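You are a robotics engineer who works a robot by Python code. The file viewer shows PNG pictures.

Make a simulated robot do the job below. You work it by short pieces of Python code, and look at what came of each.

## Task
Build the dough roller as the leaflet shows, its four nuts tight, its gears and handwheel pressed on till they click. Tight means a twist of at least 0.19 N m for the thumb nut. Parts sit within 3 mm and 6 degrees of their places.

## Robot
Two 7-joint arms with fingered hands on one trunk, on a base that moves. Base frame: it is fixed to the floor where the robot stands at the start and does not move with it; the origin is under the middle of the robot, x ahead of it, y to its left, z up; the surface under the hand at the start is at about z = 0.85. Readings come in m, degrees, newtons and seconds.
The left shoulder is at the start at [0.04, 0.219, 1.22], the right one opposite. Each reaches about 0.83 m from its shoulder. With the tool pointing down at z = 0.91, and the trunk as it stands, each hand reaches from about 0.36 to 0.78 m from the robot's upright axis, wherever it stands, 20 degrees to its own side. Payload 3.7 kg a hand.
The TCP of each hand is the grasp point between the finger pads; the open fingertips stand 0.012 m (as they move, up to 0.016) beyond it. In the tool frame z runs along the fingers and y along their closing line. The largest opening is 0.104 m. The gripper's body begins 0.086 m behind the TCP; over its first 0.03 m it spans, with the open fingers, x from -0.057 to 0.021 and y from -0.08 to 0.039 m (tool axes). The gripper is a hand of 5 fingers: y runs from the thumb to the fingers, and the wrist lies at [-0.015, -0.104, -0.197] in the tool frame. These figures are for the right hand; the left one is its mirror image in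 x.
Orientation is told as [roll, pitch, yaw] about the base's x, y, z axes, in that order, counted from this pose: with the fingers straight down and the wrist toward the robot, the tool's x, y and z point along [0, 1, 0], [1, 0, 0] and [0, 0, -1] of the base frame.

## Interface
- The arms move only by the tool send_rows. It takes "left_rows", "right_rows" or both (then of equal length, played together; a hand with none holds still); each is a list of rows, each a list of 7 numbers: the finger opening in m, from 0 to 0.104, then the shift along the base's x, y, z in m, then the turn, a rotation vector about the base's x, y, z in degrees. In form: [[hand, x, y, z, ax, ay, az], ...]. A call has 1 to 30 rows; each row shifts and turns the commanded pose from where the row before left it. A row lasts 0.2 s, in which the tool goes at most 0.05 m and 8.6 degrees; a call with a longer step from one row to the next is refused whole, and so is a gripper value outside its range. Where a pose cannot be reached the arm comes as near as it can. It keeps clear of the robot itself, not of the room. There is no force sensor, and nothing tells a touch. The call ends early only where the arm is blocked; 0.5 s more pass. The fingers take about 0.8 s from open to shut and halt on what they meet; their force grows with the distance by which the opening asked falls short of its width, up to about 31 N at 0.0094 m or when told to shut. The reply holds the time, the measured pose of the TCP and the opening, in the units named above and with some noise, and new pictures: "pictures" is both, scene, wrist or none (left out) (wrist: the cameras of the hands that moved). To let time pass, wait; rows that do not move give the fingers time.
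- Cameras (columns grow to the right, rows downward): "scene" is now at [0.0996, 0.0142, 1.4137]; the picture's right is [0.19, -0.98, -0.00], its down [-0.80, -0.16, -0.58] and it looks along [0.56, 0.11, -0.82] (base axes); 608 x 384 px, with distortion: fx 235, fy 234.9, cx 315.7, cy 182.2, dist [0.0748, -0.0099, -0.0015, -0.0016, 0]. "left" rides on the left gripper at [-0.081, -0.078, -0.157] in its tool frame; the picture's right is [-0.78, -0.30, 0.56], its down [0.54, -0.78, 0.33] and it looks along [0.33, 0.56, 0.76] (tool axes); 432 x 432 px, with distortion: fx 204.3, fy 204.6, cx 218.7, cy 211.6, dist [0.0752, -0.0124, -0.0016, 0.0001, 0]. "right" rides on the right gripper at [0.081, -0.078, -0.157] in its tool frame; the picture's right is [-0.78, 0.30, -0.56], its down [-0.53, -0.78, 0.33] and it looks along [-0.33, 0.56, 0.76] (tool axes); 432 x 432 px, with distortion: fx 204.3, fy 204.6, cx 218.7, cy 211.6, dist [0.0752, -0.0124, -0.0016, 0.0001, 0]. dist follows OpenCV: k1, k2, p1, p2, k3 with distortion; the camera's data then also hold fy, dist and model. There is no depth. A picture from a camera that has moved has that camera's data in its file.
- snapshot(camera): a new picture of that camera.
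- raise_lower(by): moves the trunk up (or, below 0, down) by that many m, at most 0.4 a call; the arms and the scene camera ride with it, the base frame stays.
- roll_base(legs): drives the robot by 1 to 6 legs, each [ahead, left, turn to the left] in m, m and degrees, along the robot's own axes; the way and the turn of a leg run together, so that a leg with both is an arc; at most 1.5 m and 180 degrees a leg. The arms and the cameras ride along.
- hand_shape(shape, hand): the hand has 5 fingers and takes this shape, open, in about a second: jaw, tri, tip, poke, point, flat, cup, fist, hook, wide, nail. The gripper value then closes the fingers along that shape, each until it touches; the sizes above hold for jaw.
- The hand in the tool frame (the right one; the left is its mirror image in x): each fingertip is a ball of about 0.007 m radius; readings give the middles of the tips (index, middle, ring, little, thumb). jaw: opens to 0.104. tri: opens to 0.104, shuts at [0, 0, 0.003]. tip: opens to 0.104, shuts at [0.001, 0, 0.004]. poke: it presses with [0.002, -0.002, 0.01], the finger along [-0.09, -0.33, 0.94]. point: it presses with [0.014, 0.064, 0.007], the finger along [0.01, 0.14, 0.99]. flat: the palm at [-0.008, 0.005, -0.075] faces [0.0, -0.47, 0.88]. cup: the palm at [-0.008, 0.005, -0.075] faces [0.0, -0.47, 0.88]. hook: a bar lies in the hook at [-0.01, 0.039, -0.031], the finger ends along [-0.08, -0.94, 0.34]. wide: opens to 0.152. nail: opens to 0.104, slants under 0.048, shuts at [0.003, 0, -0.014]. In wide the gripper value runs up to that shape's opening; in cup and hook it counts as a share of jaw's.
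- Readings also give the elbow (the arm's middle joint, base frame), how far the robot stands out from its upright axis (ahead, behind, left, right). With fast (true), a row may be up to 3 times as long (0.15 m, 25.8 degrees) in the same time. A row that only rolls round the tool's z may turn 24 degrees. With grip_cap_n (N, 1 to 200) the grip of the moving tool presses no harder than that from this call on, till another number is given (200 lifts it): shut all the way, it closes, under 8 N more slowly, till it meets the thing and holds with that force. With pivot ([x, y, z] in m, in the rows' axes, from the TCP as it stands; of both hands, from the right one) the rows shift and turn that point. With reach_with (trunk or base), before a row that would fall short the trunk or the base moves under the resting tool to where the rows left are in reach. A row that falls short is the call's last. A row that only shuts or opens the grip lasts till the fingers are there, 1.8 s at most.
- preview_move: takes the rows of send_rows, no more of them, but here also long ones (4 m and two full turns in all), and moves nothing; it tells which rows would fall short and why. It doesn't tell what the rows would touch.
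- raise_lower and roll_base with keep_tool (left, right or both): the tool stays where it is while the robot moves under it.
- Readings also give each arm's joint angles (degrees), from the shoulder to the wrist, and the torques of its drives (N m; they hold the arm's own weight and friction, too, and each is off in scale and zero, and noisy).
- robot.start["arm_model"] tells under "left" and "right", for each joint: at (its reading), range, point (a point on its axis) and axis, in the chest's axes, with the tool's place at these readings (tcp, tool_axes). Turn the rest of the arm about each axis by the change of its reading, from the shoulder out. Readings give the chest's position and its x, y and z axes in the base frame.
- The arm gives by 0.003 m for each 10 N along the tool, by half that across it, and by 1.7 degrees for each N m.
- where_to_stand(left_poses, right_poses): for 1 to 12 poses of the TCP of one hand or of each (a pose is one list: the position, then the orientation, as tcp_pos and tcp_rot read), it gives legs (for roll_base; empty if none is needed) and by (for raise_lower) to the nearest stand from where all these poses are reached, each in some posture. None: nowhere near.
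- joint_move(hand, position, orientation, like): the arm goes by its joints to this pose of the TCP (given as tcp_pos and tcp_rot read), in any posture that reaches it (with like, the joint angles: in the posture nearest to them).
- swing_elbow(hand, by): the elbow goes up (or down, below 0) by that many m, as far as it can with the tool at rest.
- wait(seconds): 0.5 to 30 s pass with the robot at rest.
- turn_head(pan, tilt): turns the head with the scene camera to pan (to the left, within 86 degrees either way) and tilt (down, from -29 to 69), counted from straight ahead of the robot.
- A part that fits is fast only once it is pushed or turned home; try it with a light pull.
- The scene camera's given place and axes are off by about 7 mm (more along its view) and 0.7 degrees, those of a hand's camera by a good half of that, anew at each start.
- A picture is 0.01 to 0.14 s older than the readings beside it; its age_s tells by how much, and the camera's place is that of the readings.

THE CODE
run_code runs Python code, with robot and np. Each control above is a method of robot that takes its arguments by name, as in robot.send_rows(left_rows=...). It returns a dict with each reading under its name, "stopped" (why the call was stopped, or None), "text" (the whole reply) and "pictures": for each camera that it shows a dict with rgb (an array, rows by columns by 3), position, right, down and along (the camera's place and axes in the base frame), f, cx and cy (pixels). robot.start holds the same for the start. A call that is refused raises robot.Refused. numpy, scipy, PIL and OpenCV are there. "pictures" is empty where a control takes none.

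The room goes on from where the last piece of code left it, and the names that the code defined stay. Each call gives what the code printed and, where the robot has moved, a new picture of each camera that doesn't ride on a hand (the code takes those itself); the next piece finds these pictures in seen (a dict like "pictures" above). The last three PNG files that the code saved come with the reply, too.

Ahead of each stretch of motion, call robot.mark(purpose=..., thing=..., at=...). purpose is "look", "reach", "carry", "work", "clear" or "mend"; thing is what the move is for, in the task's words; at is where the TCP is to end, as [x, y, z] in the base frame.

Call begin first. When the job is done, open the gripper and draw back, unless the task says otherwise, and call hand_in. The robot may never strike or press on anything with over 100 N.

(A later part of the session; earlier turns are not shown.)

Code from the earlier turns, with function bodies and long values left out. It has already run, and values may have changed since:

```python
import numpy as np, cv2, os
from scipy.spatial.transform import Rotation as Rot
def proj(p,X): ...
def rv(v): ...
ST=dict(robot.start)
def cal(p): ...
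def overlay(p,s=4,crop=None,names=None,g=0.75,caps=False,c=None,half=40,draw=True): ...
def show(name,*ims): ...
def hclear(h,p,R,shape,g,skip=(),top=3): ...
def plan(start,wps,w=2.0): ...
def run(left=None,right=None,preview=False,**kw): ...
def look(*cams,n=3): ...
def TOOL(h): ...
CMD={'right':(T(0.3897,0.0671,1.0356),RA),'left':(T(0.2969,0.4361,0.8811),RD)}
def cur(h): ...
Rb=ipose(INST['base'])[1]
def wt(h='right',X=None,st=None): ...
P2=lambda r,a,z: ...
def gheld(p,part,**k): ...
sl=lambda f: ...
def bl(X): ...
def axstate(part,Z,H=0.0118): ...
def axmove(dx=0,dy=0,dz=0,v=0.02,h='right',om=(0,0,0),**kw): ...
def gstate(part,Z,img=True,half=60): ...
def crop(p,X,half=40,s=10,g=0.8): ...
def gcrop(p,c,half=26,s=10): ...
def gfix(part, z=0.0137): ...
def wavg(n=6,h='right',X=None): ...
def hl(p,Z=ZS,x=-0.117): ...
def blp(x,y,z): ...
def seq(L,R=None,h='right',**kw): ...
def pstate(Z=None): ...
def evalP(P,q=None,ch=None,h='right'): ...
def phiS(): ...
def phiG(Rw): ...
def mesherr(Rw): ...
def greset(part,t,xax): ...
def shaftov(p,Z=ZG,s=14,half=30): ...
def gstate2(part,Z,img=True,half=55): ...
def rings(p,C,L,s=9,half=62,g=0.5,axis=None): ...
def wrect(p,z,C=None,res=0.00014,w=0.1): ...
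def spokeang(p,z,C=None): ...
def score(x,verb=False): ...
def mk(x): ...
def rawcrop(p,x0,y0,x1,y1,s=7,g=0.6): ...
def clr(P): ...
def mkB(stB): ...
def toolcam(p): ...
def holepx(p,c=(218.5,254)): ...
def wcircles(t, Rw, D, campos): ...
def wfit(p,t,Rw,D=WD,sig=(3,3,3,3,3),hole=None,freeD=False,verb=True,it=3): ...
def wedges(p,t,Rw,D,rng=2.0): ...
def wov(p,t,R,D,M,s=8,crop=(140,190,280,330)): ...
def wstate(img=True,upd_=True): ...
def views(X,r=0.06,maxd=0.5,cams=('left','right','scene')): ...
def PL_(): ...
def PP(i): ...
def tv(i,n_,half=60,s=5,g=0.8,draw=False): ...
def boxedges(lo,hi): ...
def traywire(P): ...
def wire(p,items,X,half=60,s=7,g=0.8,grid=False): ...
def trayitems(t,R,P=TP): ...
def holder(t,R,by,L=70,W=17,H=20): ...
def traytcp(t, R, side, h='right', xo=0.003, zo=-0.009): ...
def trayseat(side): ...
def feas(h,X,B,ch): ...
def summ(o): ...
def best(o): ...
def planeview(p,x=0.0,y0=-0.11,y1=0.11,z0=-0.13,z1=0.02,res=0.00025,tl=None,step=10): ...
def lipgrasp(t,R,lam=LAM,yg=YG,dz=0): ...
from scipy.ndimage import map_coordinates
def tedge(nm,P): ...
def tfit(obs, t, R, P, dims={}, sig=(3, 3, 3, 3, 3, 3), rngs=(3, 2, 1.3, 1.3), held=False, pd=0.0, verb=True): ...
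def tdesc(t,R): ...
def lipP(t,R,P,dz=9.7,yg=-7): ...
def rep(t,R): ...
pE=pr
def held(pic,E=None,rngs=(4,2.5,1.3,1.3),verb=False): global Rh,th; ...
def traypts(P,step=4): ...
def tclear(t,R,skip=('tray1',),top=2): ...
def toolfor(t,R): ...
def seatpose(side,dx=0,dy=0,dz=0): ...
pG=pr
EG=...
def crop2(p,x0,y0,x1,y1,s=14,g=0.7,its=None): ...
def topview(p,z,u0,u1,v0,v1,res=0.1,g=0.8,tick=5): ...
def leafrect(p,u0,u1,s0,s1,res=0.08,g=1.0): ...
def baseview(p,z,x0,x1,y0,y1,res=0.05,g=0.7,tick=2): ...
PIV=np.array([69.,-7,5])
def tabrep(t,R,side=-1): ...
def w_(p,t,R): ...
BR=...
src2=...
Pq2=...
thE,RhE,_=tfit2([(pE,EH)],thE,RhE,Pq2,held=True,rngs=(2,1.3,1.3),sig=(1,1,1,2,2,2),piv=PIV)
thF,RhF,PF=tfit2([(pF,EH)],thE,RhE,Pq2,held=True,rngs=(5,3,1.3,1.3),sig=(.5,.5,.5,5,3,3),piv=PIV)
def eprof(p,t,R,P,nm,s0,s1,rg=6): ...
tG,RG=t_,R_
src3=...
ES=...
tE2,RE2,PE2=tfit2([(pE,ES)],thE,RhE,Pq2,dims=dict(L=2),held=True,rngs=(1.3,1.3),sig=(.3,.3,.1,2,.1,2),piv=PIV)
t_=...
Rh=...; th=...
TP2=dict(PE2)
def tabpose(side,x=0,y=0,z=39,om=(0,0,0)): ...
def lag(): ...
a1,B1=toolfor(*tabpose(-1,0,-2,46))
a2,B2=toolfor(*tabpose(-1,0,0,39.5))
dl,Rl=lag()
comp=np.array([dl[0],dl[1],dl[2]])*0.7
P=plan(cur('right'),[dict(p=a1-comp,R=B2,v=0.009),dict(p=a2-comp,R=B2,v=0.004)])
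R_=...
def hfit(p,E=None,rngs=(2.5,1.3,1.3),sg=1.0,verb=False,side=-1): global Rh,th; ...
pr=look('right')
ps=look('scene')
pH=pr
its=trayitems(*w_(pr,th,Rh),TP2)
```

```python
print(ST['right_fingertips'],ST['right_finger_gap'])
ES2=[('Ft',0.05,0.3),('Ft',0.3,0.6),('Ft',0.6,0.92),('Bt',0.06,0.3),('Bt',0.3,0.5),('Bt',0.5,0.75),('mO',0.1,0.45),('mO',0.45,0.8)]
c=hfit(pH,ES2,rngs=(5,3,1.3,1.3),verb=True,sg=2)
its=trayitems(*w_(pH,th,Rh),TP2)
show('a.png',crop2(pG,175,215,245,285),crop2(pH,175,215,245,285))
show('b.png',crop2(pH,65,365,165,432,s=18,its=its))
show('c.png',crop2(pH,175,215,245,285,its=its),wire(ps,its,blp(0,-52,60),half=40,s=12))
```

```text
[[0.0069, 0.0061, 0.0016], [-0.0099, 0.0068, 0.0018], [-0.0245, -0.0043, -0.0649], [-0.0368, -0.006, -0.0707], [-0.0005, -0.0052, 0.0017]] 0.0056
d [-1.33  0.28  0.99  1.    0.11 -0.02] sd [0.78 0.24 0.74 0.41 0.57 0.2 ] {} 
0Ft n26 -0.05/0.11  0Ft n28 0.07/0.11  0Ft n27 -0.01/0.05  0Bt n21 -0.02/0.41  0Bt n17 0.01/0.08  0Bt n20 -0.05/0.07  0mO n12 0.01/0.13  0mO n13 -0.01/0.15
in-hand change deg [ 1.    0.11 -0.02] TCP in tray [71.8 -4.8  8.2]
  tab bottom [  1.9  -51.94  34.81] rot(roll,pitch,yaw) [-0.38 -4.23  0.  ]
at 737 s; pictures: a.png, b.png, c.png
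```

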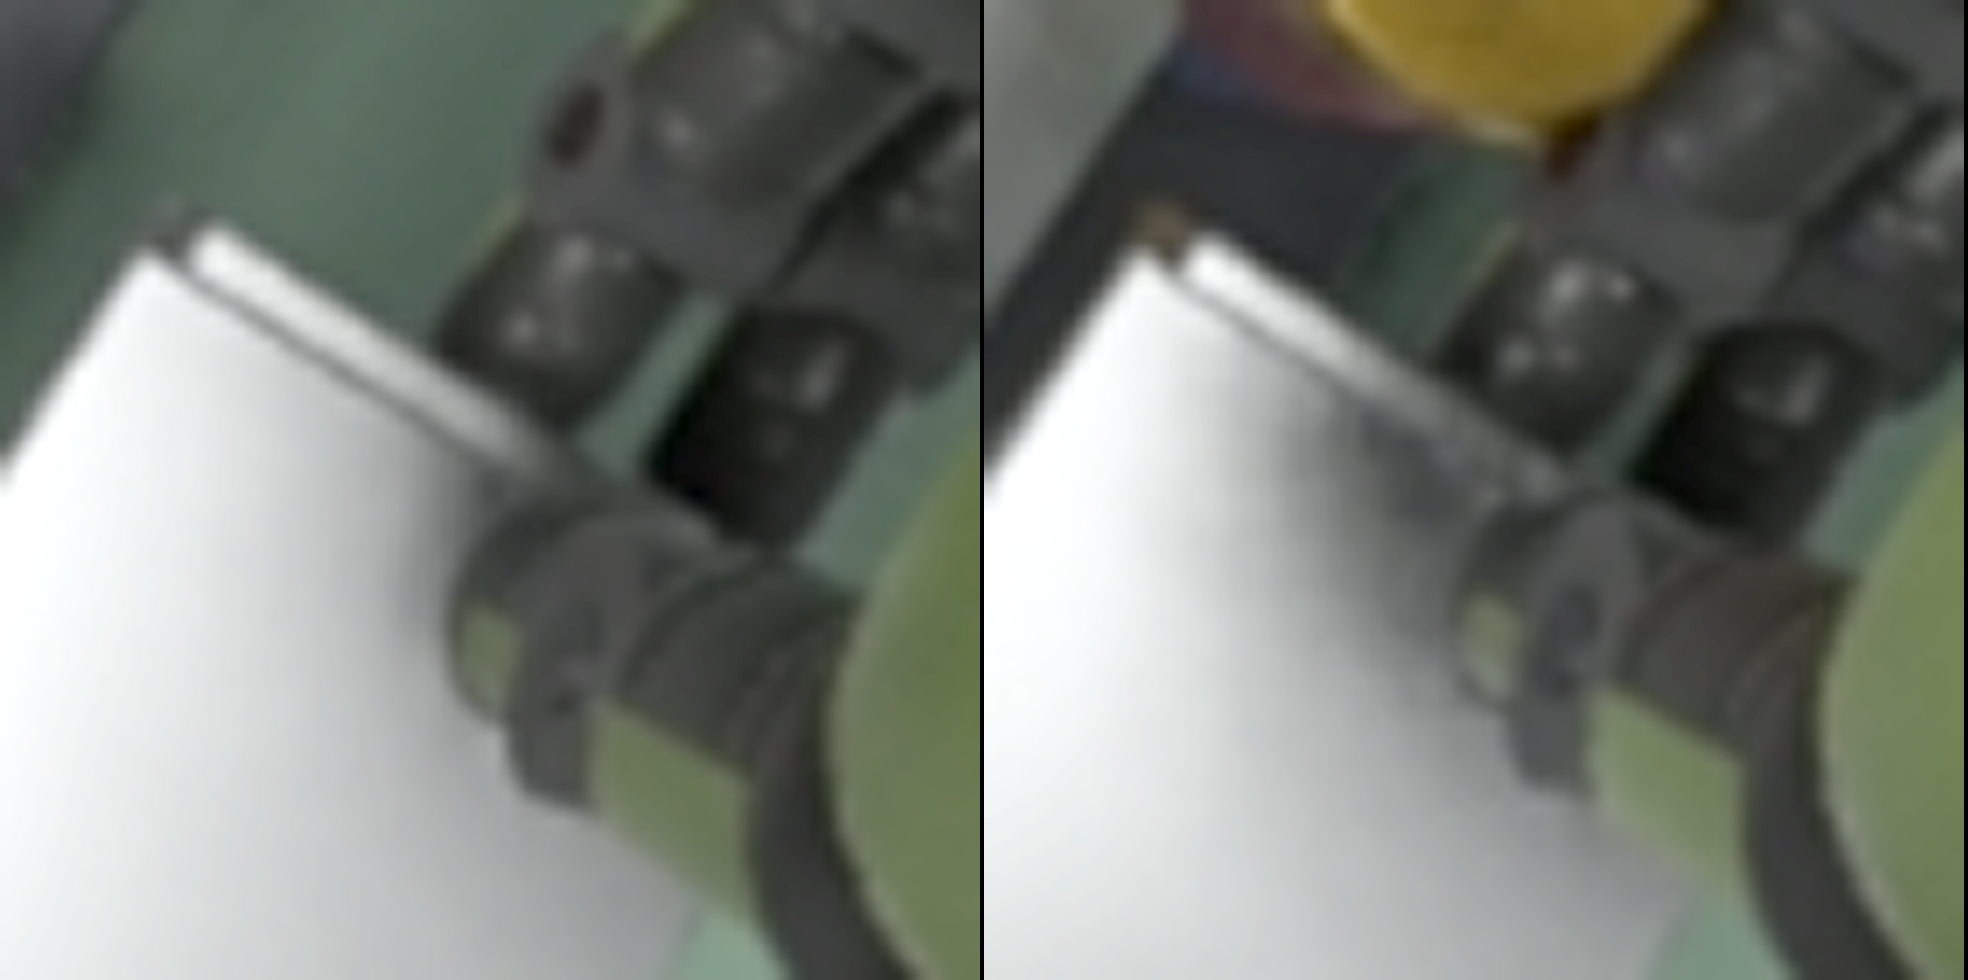

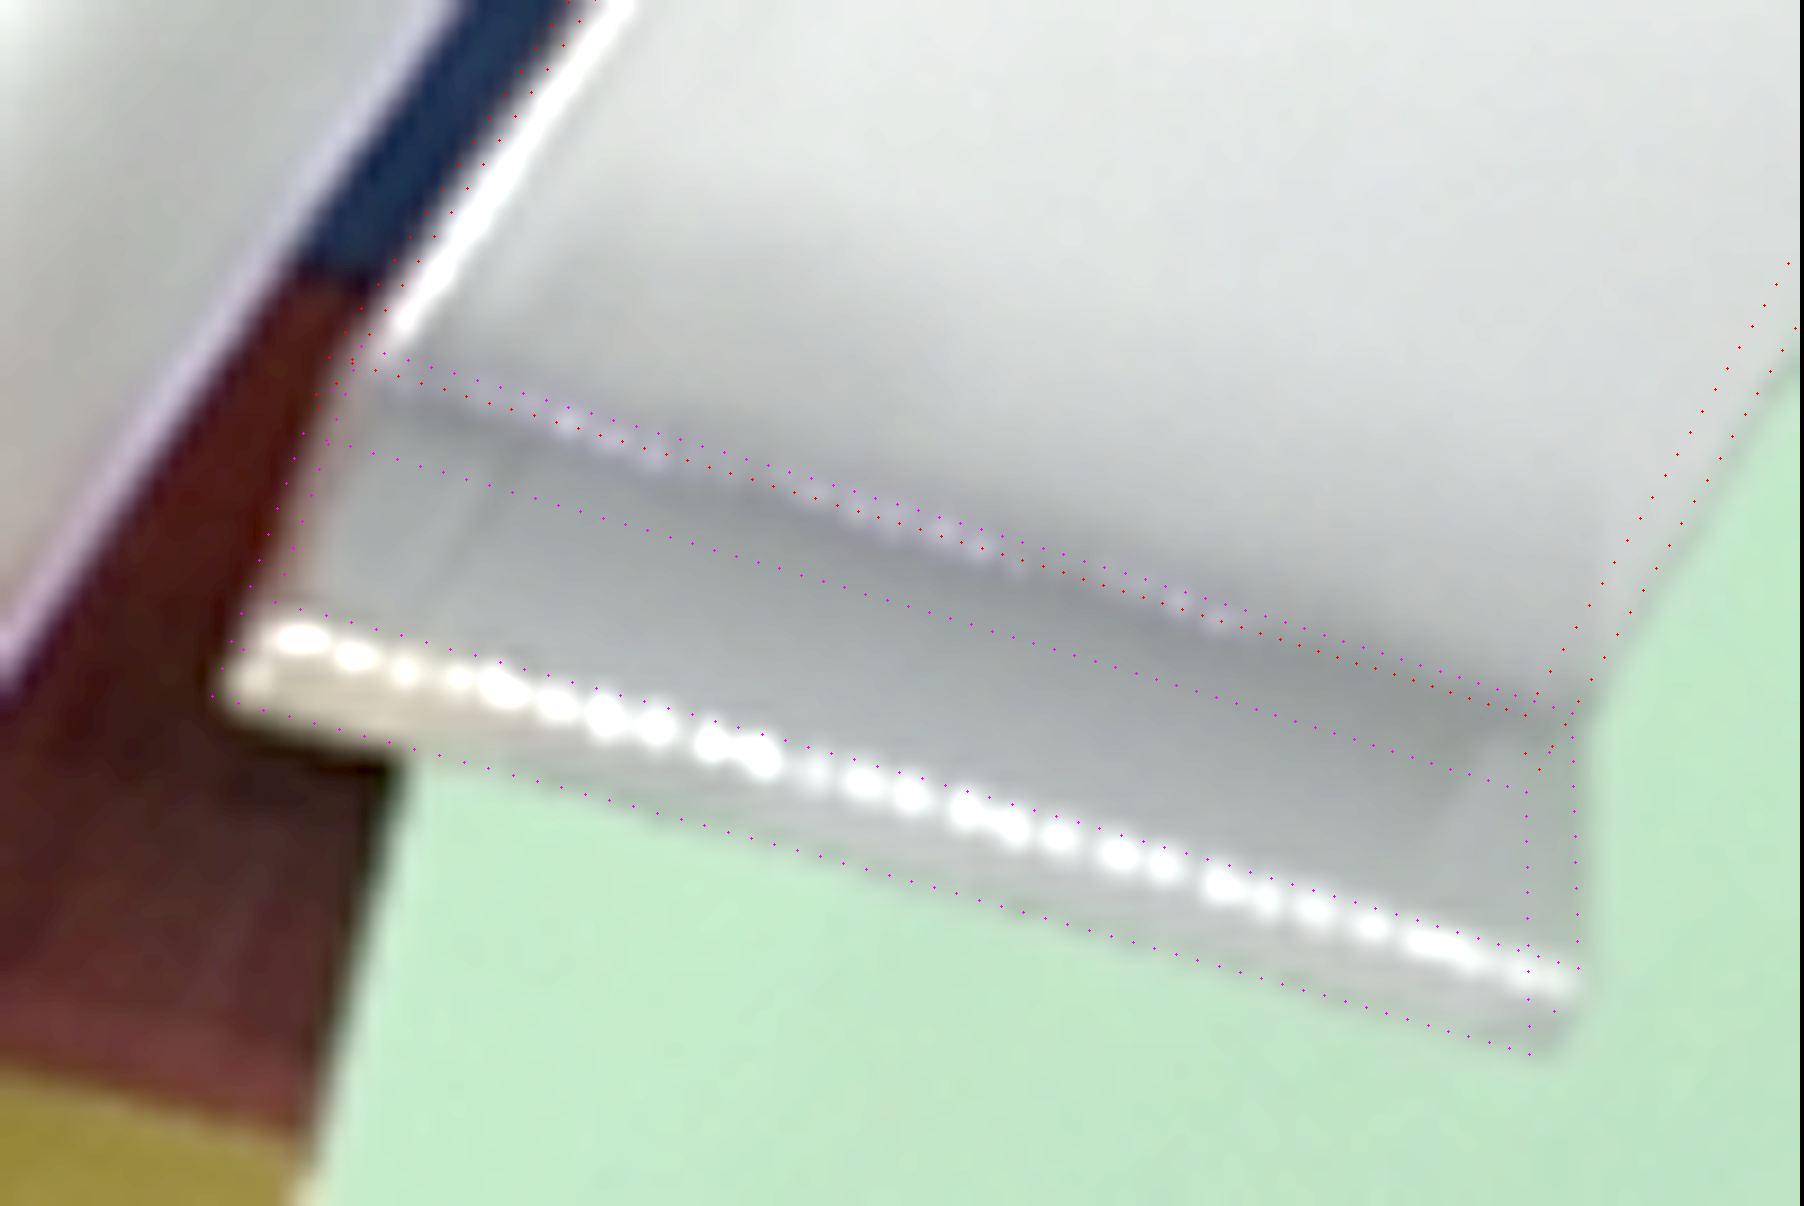

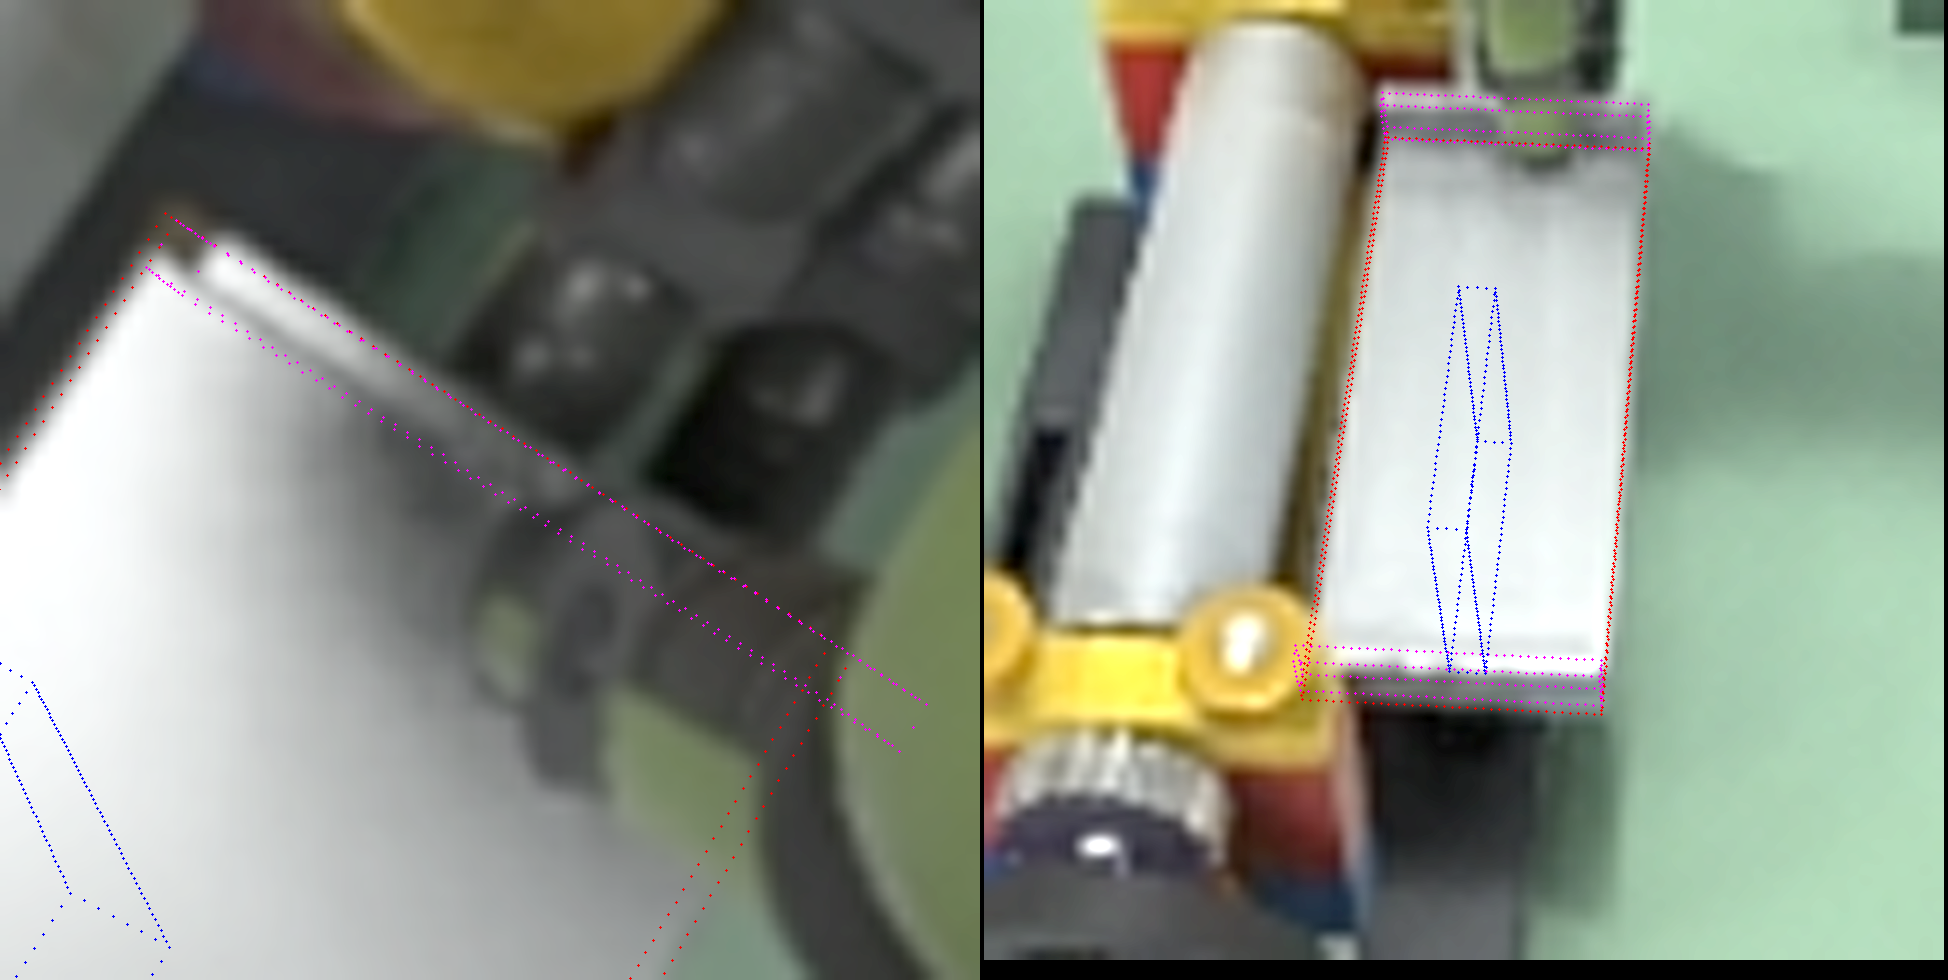

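```python
CHR=('mO',)
ES3=[('Ft',0.05,0.3),('Ft',0.3,0.6),('Ft',0.6,0.92),('Bt',0.06,0.3),('Bt',0.3,0.5),('Bt',0.5,0.72),('mO',0.1,0.45),('mO',0.45,0.8),('pO',0.75,0.95)]
for sg in (2,0.7):
    c=hfit(pH,ES3,rngs=(2,1.3,1.3),verb=True,sg=sg)
tw,Rw=w_(pH,th,Rh); rep(tw,Rw)
for sx in (-1,1): print('corner',(bl(tw+Rw@np.array([sx*30.5,5.4,-66])*1e-3)*1e3).round(1))
def sockcheck(p,side):
    im,r_,xs,y_=baseview(p,35.1,-42,42,side*52-14,side*52+14,res=0.05)
    for xa,xb in ((-20,-5),(5,25)):
        pf=r_[:,(xs>xa)&(xs<xb)].astype(float).mean((1,2)); g=pf[10:]-pf[:-10]; yy=y_[5:-5]
        pk=[i for i in range(1,len(g)-1) if abs(g[i])>2.0 and abs(g[i])==np.abs(g[max(0,i-12):i+12]).max()]
        print([(float(round(yy[i],2)),float(round(g[i],1))) for i in pk])
    pf=r_[abs(y_-side*52)<2.5].astype(float).mean((0,2)); g=pf[10:]-pf[:-10]; xx=xs[5:-5]
    pk=[i for i in range(1,len(g)-1) if abs(g[i])>2.0 and abs(g[i])==np.abs(g[max(0,i-12):i+12]).max()]
    print([(float(round(xx[i],2)),float(round(g[i],1))) for i in pk]); return im
show('a.png',sockcheck(pH,1))
show('c.png',overlay(pH,5,crop=(0,130,260,432)))
```

```text
d [ 0.51 -0.02  0.04  0.23  0.24 -0.1 ] sd [0.12 0.23 0.7  0.24 0.29 0.1 ] {} 
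0Ft n27 -0.10/0.13  0Ft n28 0.06/0.11  0Ft n27 0.01/0.05  0Bt n21 0.01/0.41  0Bt n17 0.02/0.09  0Bt n17 -0.07/0.06  0mO n12 0.03/0.12  0mO n13 -0.02/0.13  0pO n6 -0.01/0.06
in-hand change deg [ 0.23  0.24 -0.1 ] TCP in tray [71.3 -4.8  8.2]
  tab bottom [  2.1  -51.55  35.2 ] rot(roll,pitch,yaw) [-0.15 -3.98 -0.09]
d [ 0.01  0.01  0.04  0.02 -0.01  0.  ] sd [0.11 0.19 0.5  0.23 0.21 0.09] {} 
0Ft n27 -0.09/0.13  0Ft n28 0.06/0.11  0Ft n27 0.01/0.05  0Bt n21 0.01/0.41  0Bt n17 0.02/0.09  0Bt n17 -0.07/0.06  0mO n12 0.03/0.12  0mO n13 -0.02/0.15  0pO n6 -0.01/0.06
in-hand change deg [ 0.02 -0.01  0.  ] TCP in tray [71.3 -4.8  8.1]
  tab bottom [  2.12 -51.51  35.23] rot(roll,pitch,yaw) [-0.13 -4.   -0.09]
TCP in tray [71.3 -4.8  8.1] tips [array([75.8,  2.3,  4.1]), array([ 76.7, -14.5,   3.2]), array([65.9, -5.4,  9. ])]
corner [-28.3 -51.5  33.1]
corner [ 32.5 -51.6  37.4]
[(65.4, -14.3), (63.75, 6.7), (60.7, 5.8), (57.05, -14.0), (53.8, 6.3), (46.75, 8.1), (43.15, -11.5), (40.95, 5.6)]
[(65.2, -13.0), (63.6, 6.3), (60.6, 5.4), (56.85, -14.3), (53.75, 10.0), (46.55, 7.1), (42.95, -13.2), (40.85, 9.1), (40.75, 9.1)]
[(-34.9, 3.3), (-31.15, -18.0), (-24.15, 6.1), (31.7, 5.6), (35.6, -9.1), (39.55, 3.6)]
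at 737 s; pictures: a.png, c.png
```

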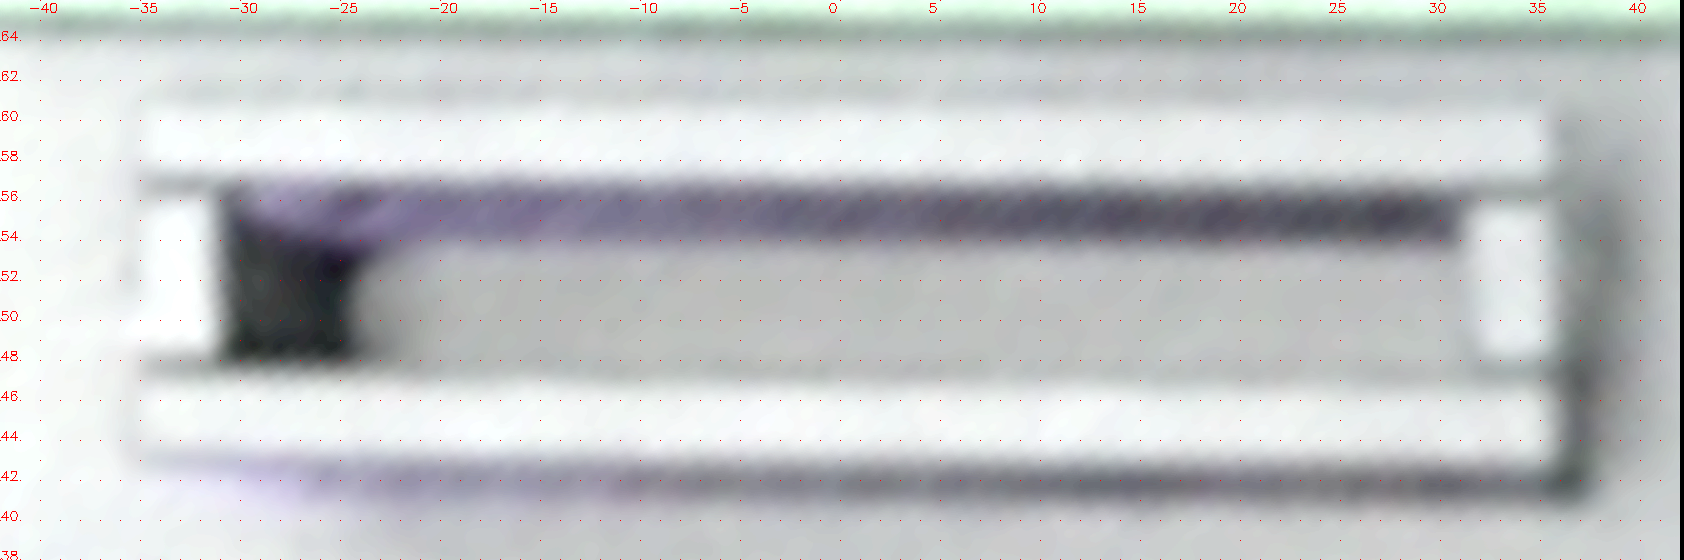

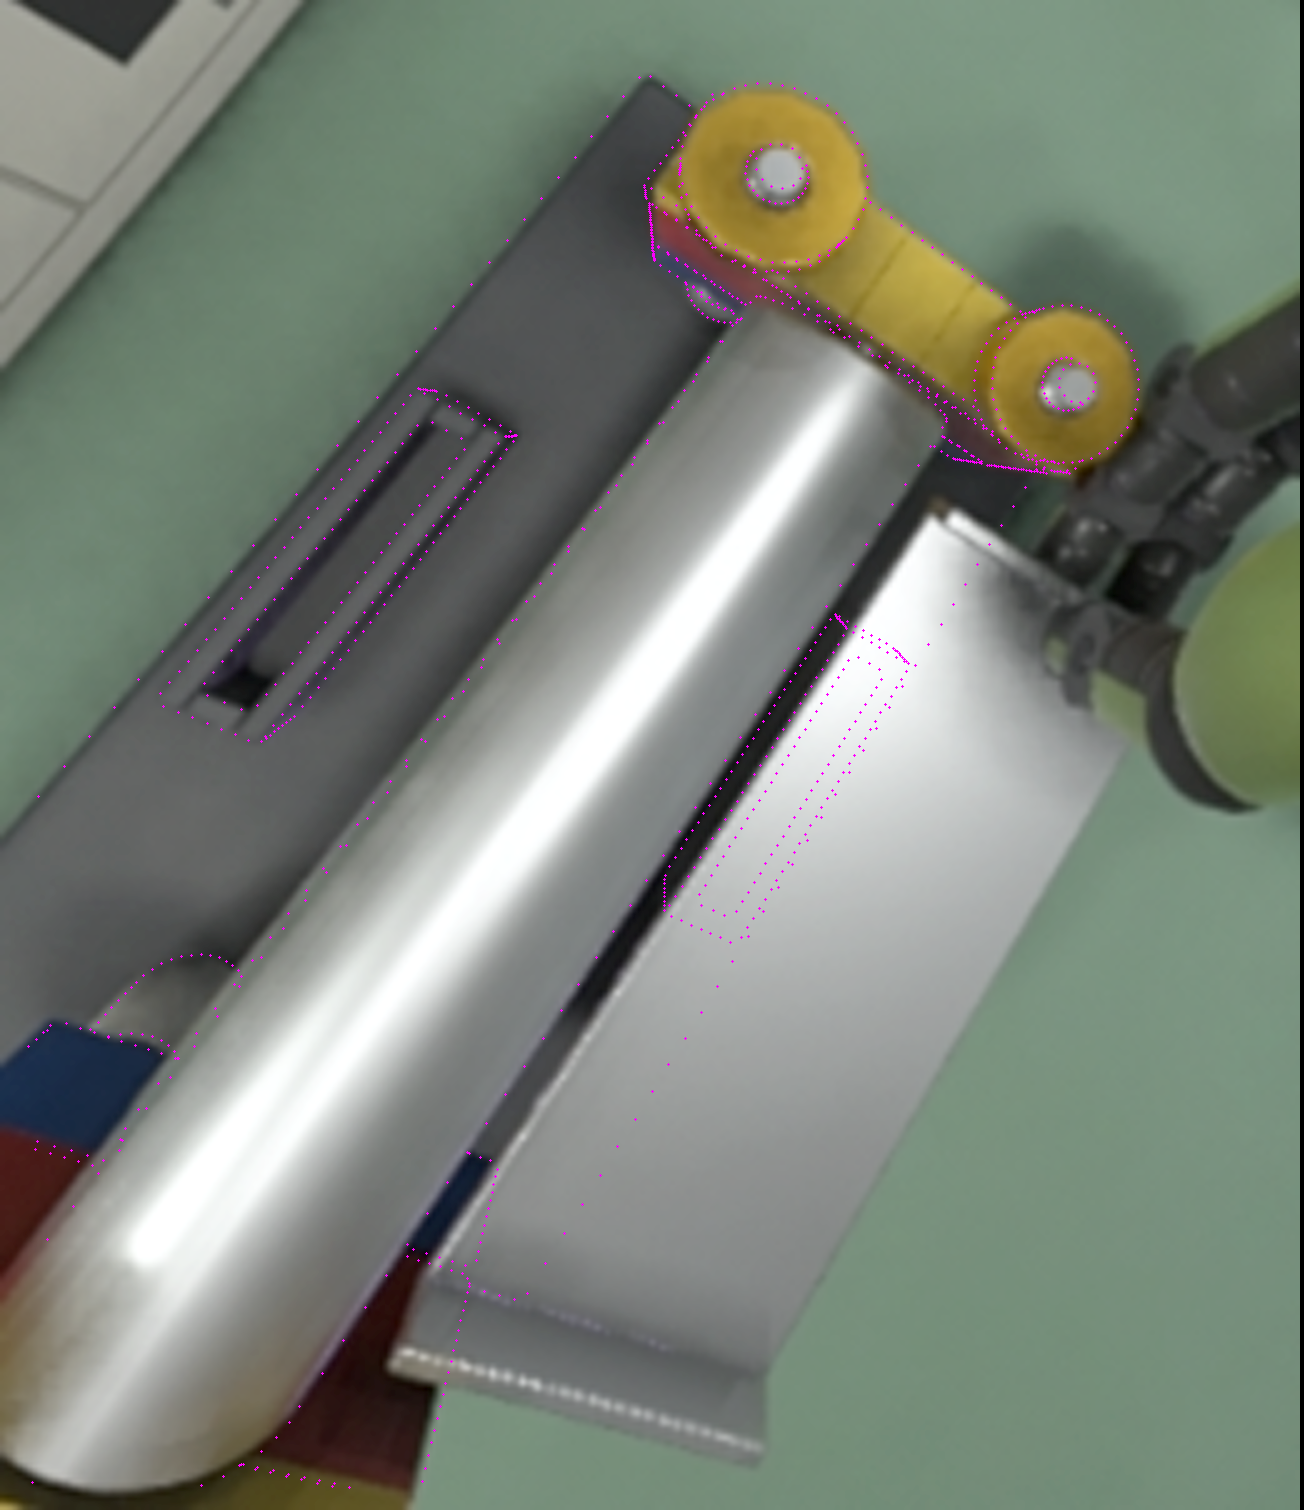

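```python
robot.mark(purpose='carry',thing='first tray',at=[float(x) for x in toolfor(*tabpose(-1,0,0,12.8))[0]])
def cmdfor(t,R):
    a,B=toolfor(t,R); dl,Rl=lag(); return a-dl,Rl.T@B
rows=[]
for x,z,pt in ((1.0,34.5,-3.0),(-0.1,33.7,-1.8),(-0.2,32.7,-0.6),(-0.1,31.5,0),(0,30,0)):
    a,B=cmdfor(*tabpose(-1,x,0,z,om=(0,pt,0))); rows.append((a,B,0.0))
run(right=rows); wt(); print(ST['right_fingertips'])
pr=look('right'); ps=look('scene'); pI_=pr; c=hfit(pr,ES3,rngs=(8,5,3,1.3,1.3),verb=True,sg=1.5)
its=trayitems(*w_(pr,th,Rh),TP2)
show('r.png',crop2(pr,50,200,260,432,s=5,its=its),wire(ps,its,blp(0,-52,60),half=40,s=11))
```

```text
right uvz [549.5  21.7 962.5] rpy [ 0.9 27.2 -2.1] gap 0.0049 E [ 454. -276. 1230.] q [91.7, 50.5, -99.3, 97.0, 80.4, -79.3, 80.5] t 738.0
   off [-3.6  0.1  2. ] [-0.1  0.   0.1]
   F tool [ 0.5 -0.  -0.3] Mz -0.012
[[0.0077, 0.0074, 0.0018], [-0.0089, 0.0076, 0.0032], [-0.0245, -0.0043, -0.0649], [-0.0368, -0.006, -0.0707], [-0.0005, -0.0052, 0.0017]]
d [ 0.18  0.69 -0.18  1.54  0.92  0.06] sd [0.12 0.23 0.67 0.23 0.27 0.11] {} 
0Ft n27 -0.04/0.10  0Ft n29 -0.03/0.08  0Ft n27 0.05/0.10  0Bt n23 0.07/0.07  0Bt n17 -0.02/0.08  0Bt n17 -0.02/0.05  0mO n12 0.00/0.15  0mO n13 -0.00/0.19  0pO n6 -0.01/0.00
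in-hand change deg [1.54 0.92 0.06] TCP in tray [71.  -5.4  8.3]
  tab bottom [ -1.17 -51.9   32.28] rot(roll,pitch,yaw) [1.04 0.74 0.09]
at 738 s; pictures: scene, r.png
```

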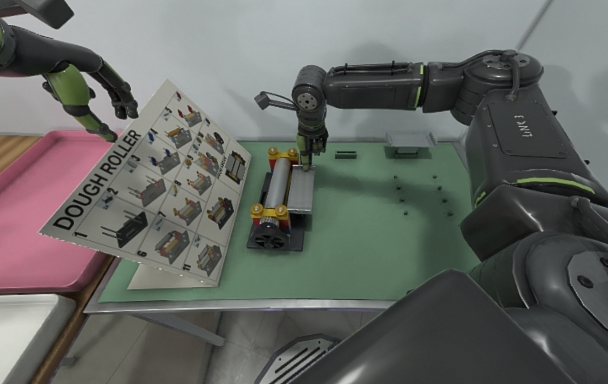

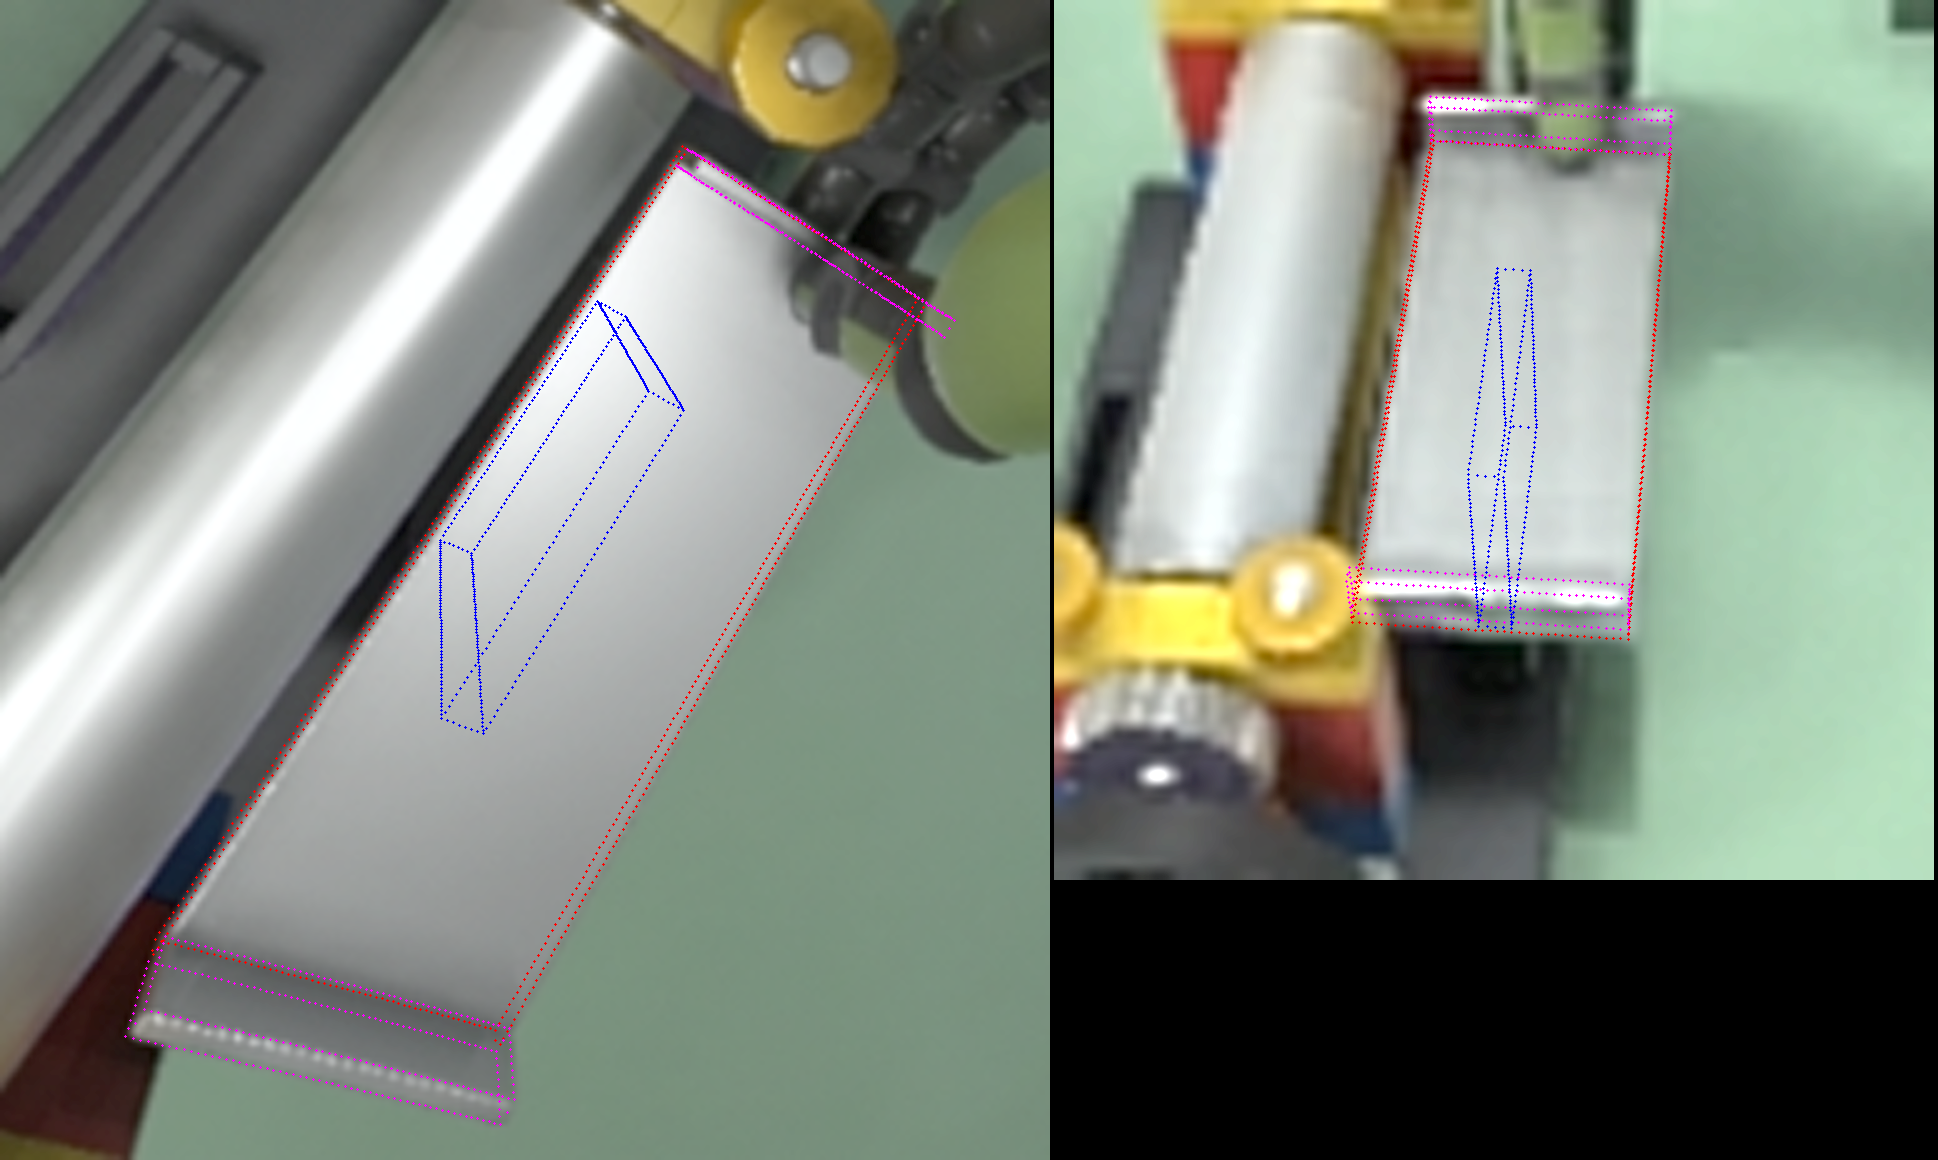

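```python
axmove(0.4,1.0,-5,v=0.0025); wt(); print(ST['right_fingertips'])
pr=look('right'); ps=look('scene'); pJ=pr; c=hfit(pr,ES3,rngs=(10,5,3,1.3,1.3),verb=True,sg=1.5)
its=trayitems(*w_(pr,th,Rh),TP2)
show('r.png',crop2(pr,50,200,260,432,s=5,its=its),wire(ps,its,blp(0,-52,60),half=40,s=11))
```

```text
right uvz [550.4  23.4 956. ] rpy [ 1.  27.2 -2.1] gap 0.005 E [ 456. -271. 1224.] q [91.1, 50.2, -99.4, 96.6, 79.9, -78.7, 80.5] t 739.3
   off [-3.2  0.8  0.5] [-0.  0.  0.]
   F tool [ 0.4  0.  -0.5] Mz 0.060
[[0.0077, 0.0074, 0.0018], [-0.0089, 0.0076, 0.0032], [-0.0245, -0.0043, -0.0649], [-0.0368, -0.006, -0.0707], [-0.0001, -0.0057, 0.0023]]
d [-0.17 -0.2  -0.57 -2.79  0.06 -1.35] sd [0.11 0.25 0.67 0.25 0.29 0.11] {} 
0Ft n27 -0.08/0.07  0Ft n29 -0.08/0.07  0Ft n27 0.09/0.09  0Bt n23 0.12/0.09  0Bt n17 0.01/0.06  0Bt n18 -0.03/0.05  0mO n12 0.08/0.12  0mO n13 -0.05/0.12  0pO n6 -0.03/0.08
in-hand change deg [-2.79  0.06 -1.35] TCP in tray [71.2 -5.3  9. ]
  tab bottom [  0.01 -51.99  25.33] rot(roll,pitch,yaw) [-1.64  0.81 -1.18]
at 739 s; pictures: scene, r.png
```

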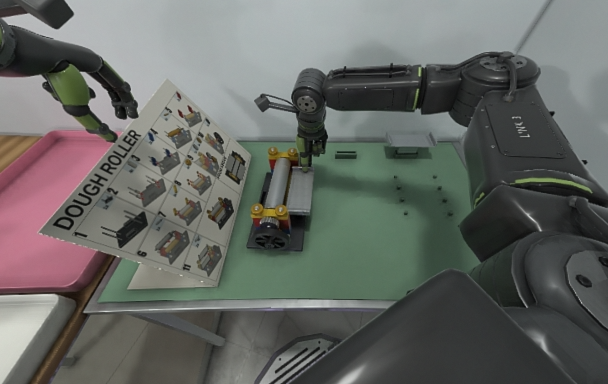

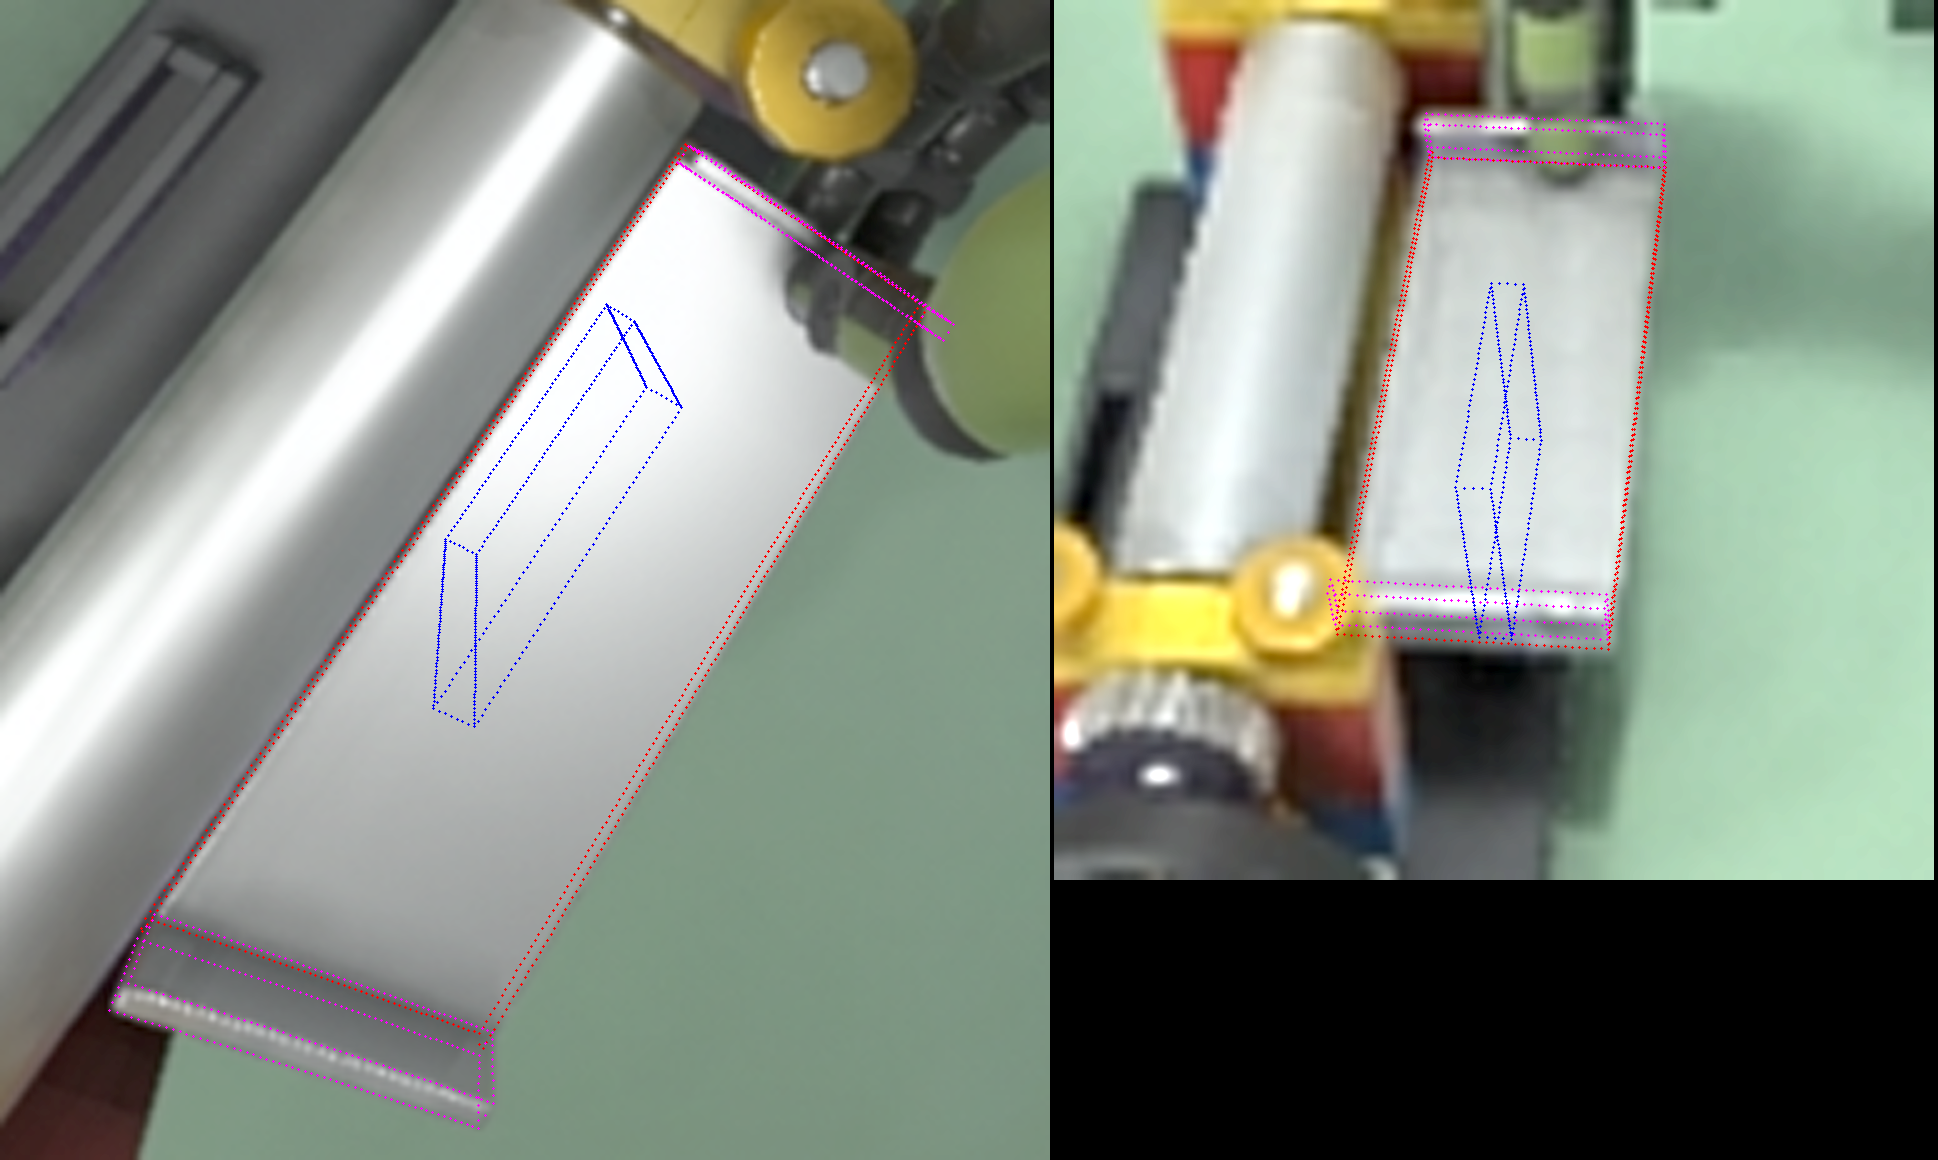

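```python
axmove(0.2,-0.8,-12.5,v=0.004); wt(); print(ST['right_fingertips'])
pr=look('right'); ps=look('scene'); pK=pr
ES4=[('Ft',0.05,0.3),('Ft',0.3,0.6),('Ft',0.6,0.92),('Bt',0.06,0.3),('Bt',0.3,0.5),('Bt',0.5,0.72),('mO',0.1,0.45),('mO',0.45,0.75),('pO',0.75,0.95)]
its=trayitems(*w_(pr,th,Rh),TP2); i0=crop2(pr,50,200,260,432,s=4,its=its)
c=hfit(pr,ES4,rngs=(6,3,1.3,1.3),verb=True,sg=1.5)
its=trayitems(*w_(pr,th,Rh),TP2)
show('r.png',crop2(pr,50,200,260,432,s=5,its=its),wire(ps,its,blp(0,-52,60),half=40,s=11))
```

```text
right uvz [551.2  23.1 944.4] rpy [ 1.  27.2 -2.1] gap 0.005 E [ 455. -271. 1220.] q [89.6, 49.9, -99.7, 95.9, 78.9, -77.4, 80.5] t 740.6
   off [-2.6  1.2  1.4] [-0.  0.  0.]
   F tool [-0.2 -0.7 -0.2] Mz 0.013
[[0.0077, 0.0074, 0.0018], [-0.0092, 0.0065, 0.0028], [-0.0245, -0.0043, -0.0649], [-0.0368, -0.006, -0.0707], [-0.0001, -0.0057, 0.0023]]
d [-0.19 -1.48 -2.28  1.39  2.41 -0.31] sd [0.12 0.26 0.81 0.26 0.36 0.12] {} 
0Ft n29 -0.23/0.06  0Ft n29 -0.06/0.07  0Ft n27 0.13/0.07  0Bt n24 0.23/0.09  0Bt n18 0.03/0.10  0Bt n18 -0.05/0.05  0mO n12 0.22/0.18  0mO n12 -0.14/0.09  0pO n6 -0.06/0.09
in-hand change deg [ 1.39  2.41 -0.31] TCP in tray [71.1 -3.7 11.3]
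  tab bottom [ -2.22 -51.63  14.27] rot(roll,pitch,yaw) [-0.36  3.23 -1.62]
at 741 s; pictures: scene, r.png
```

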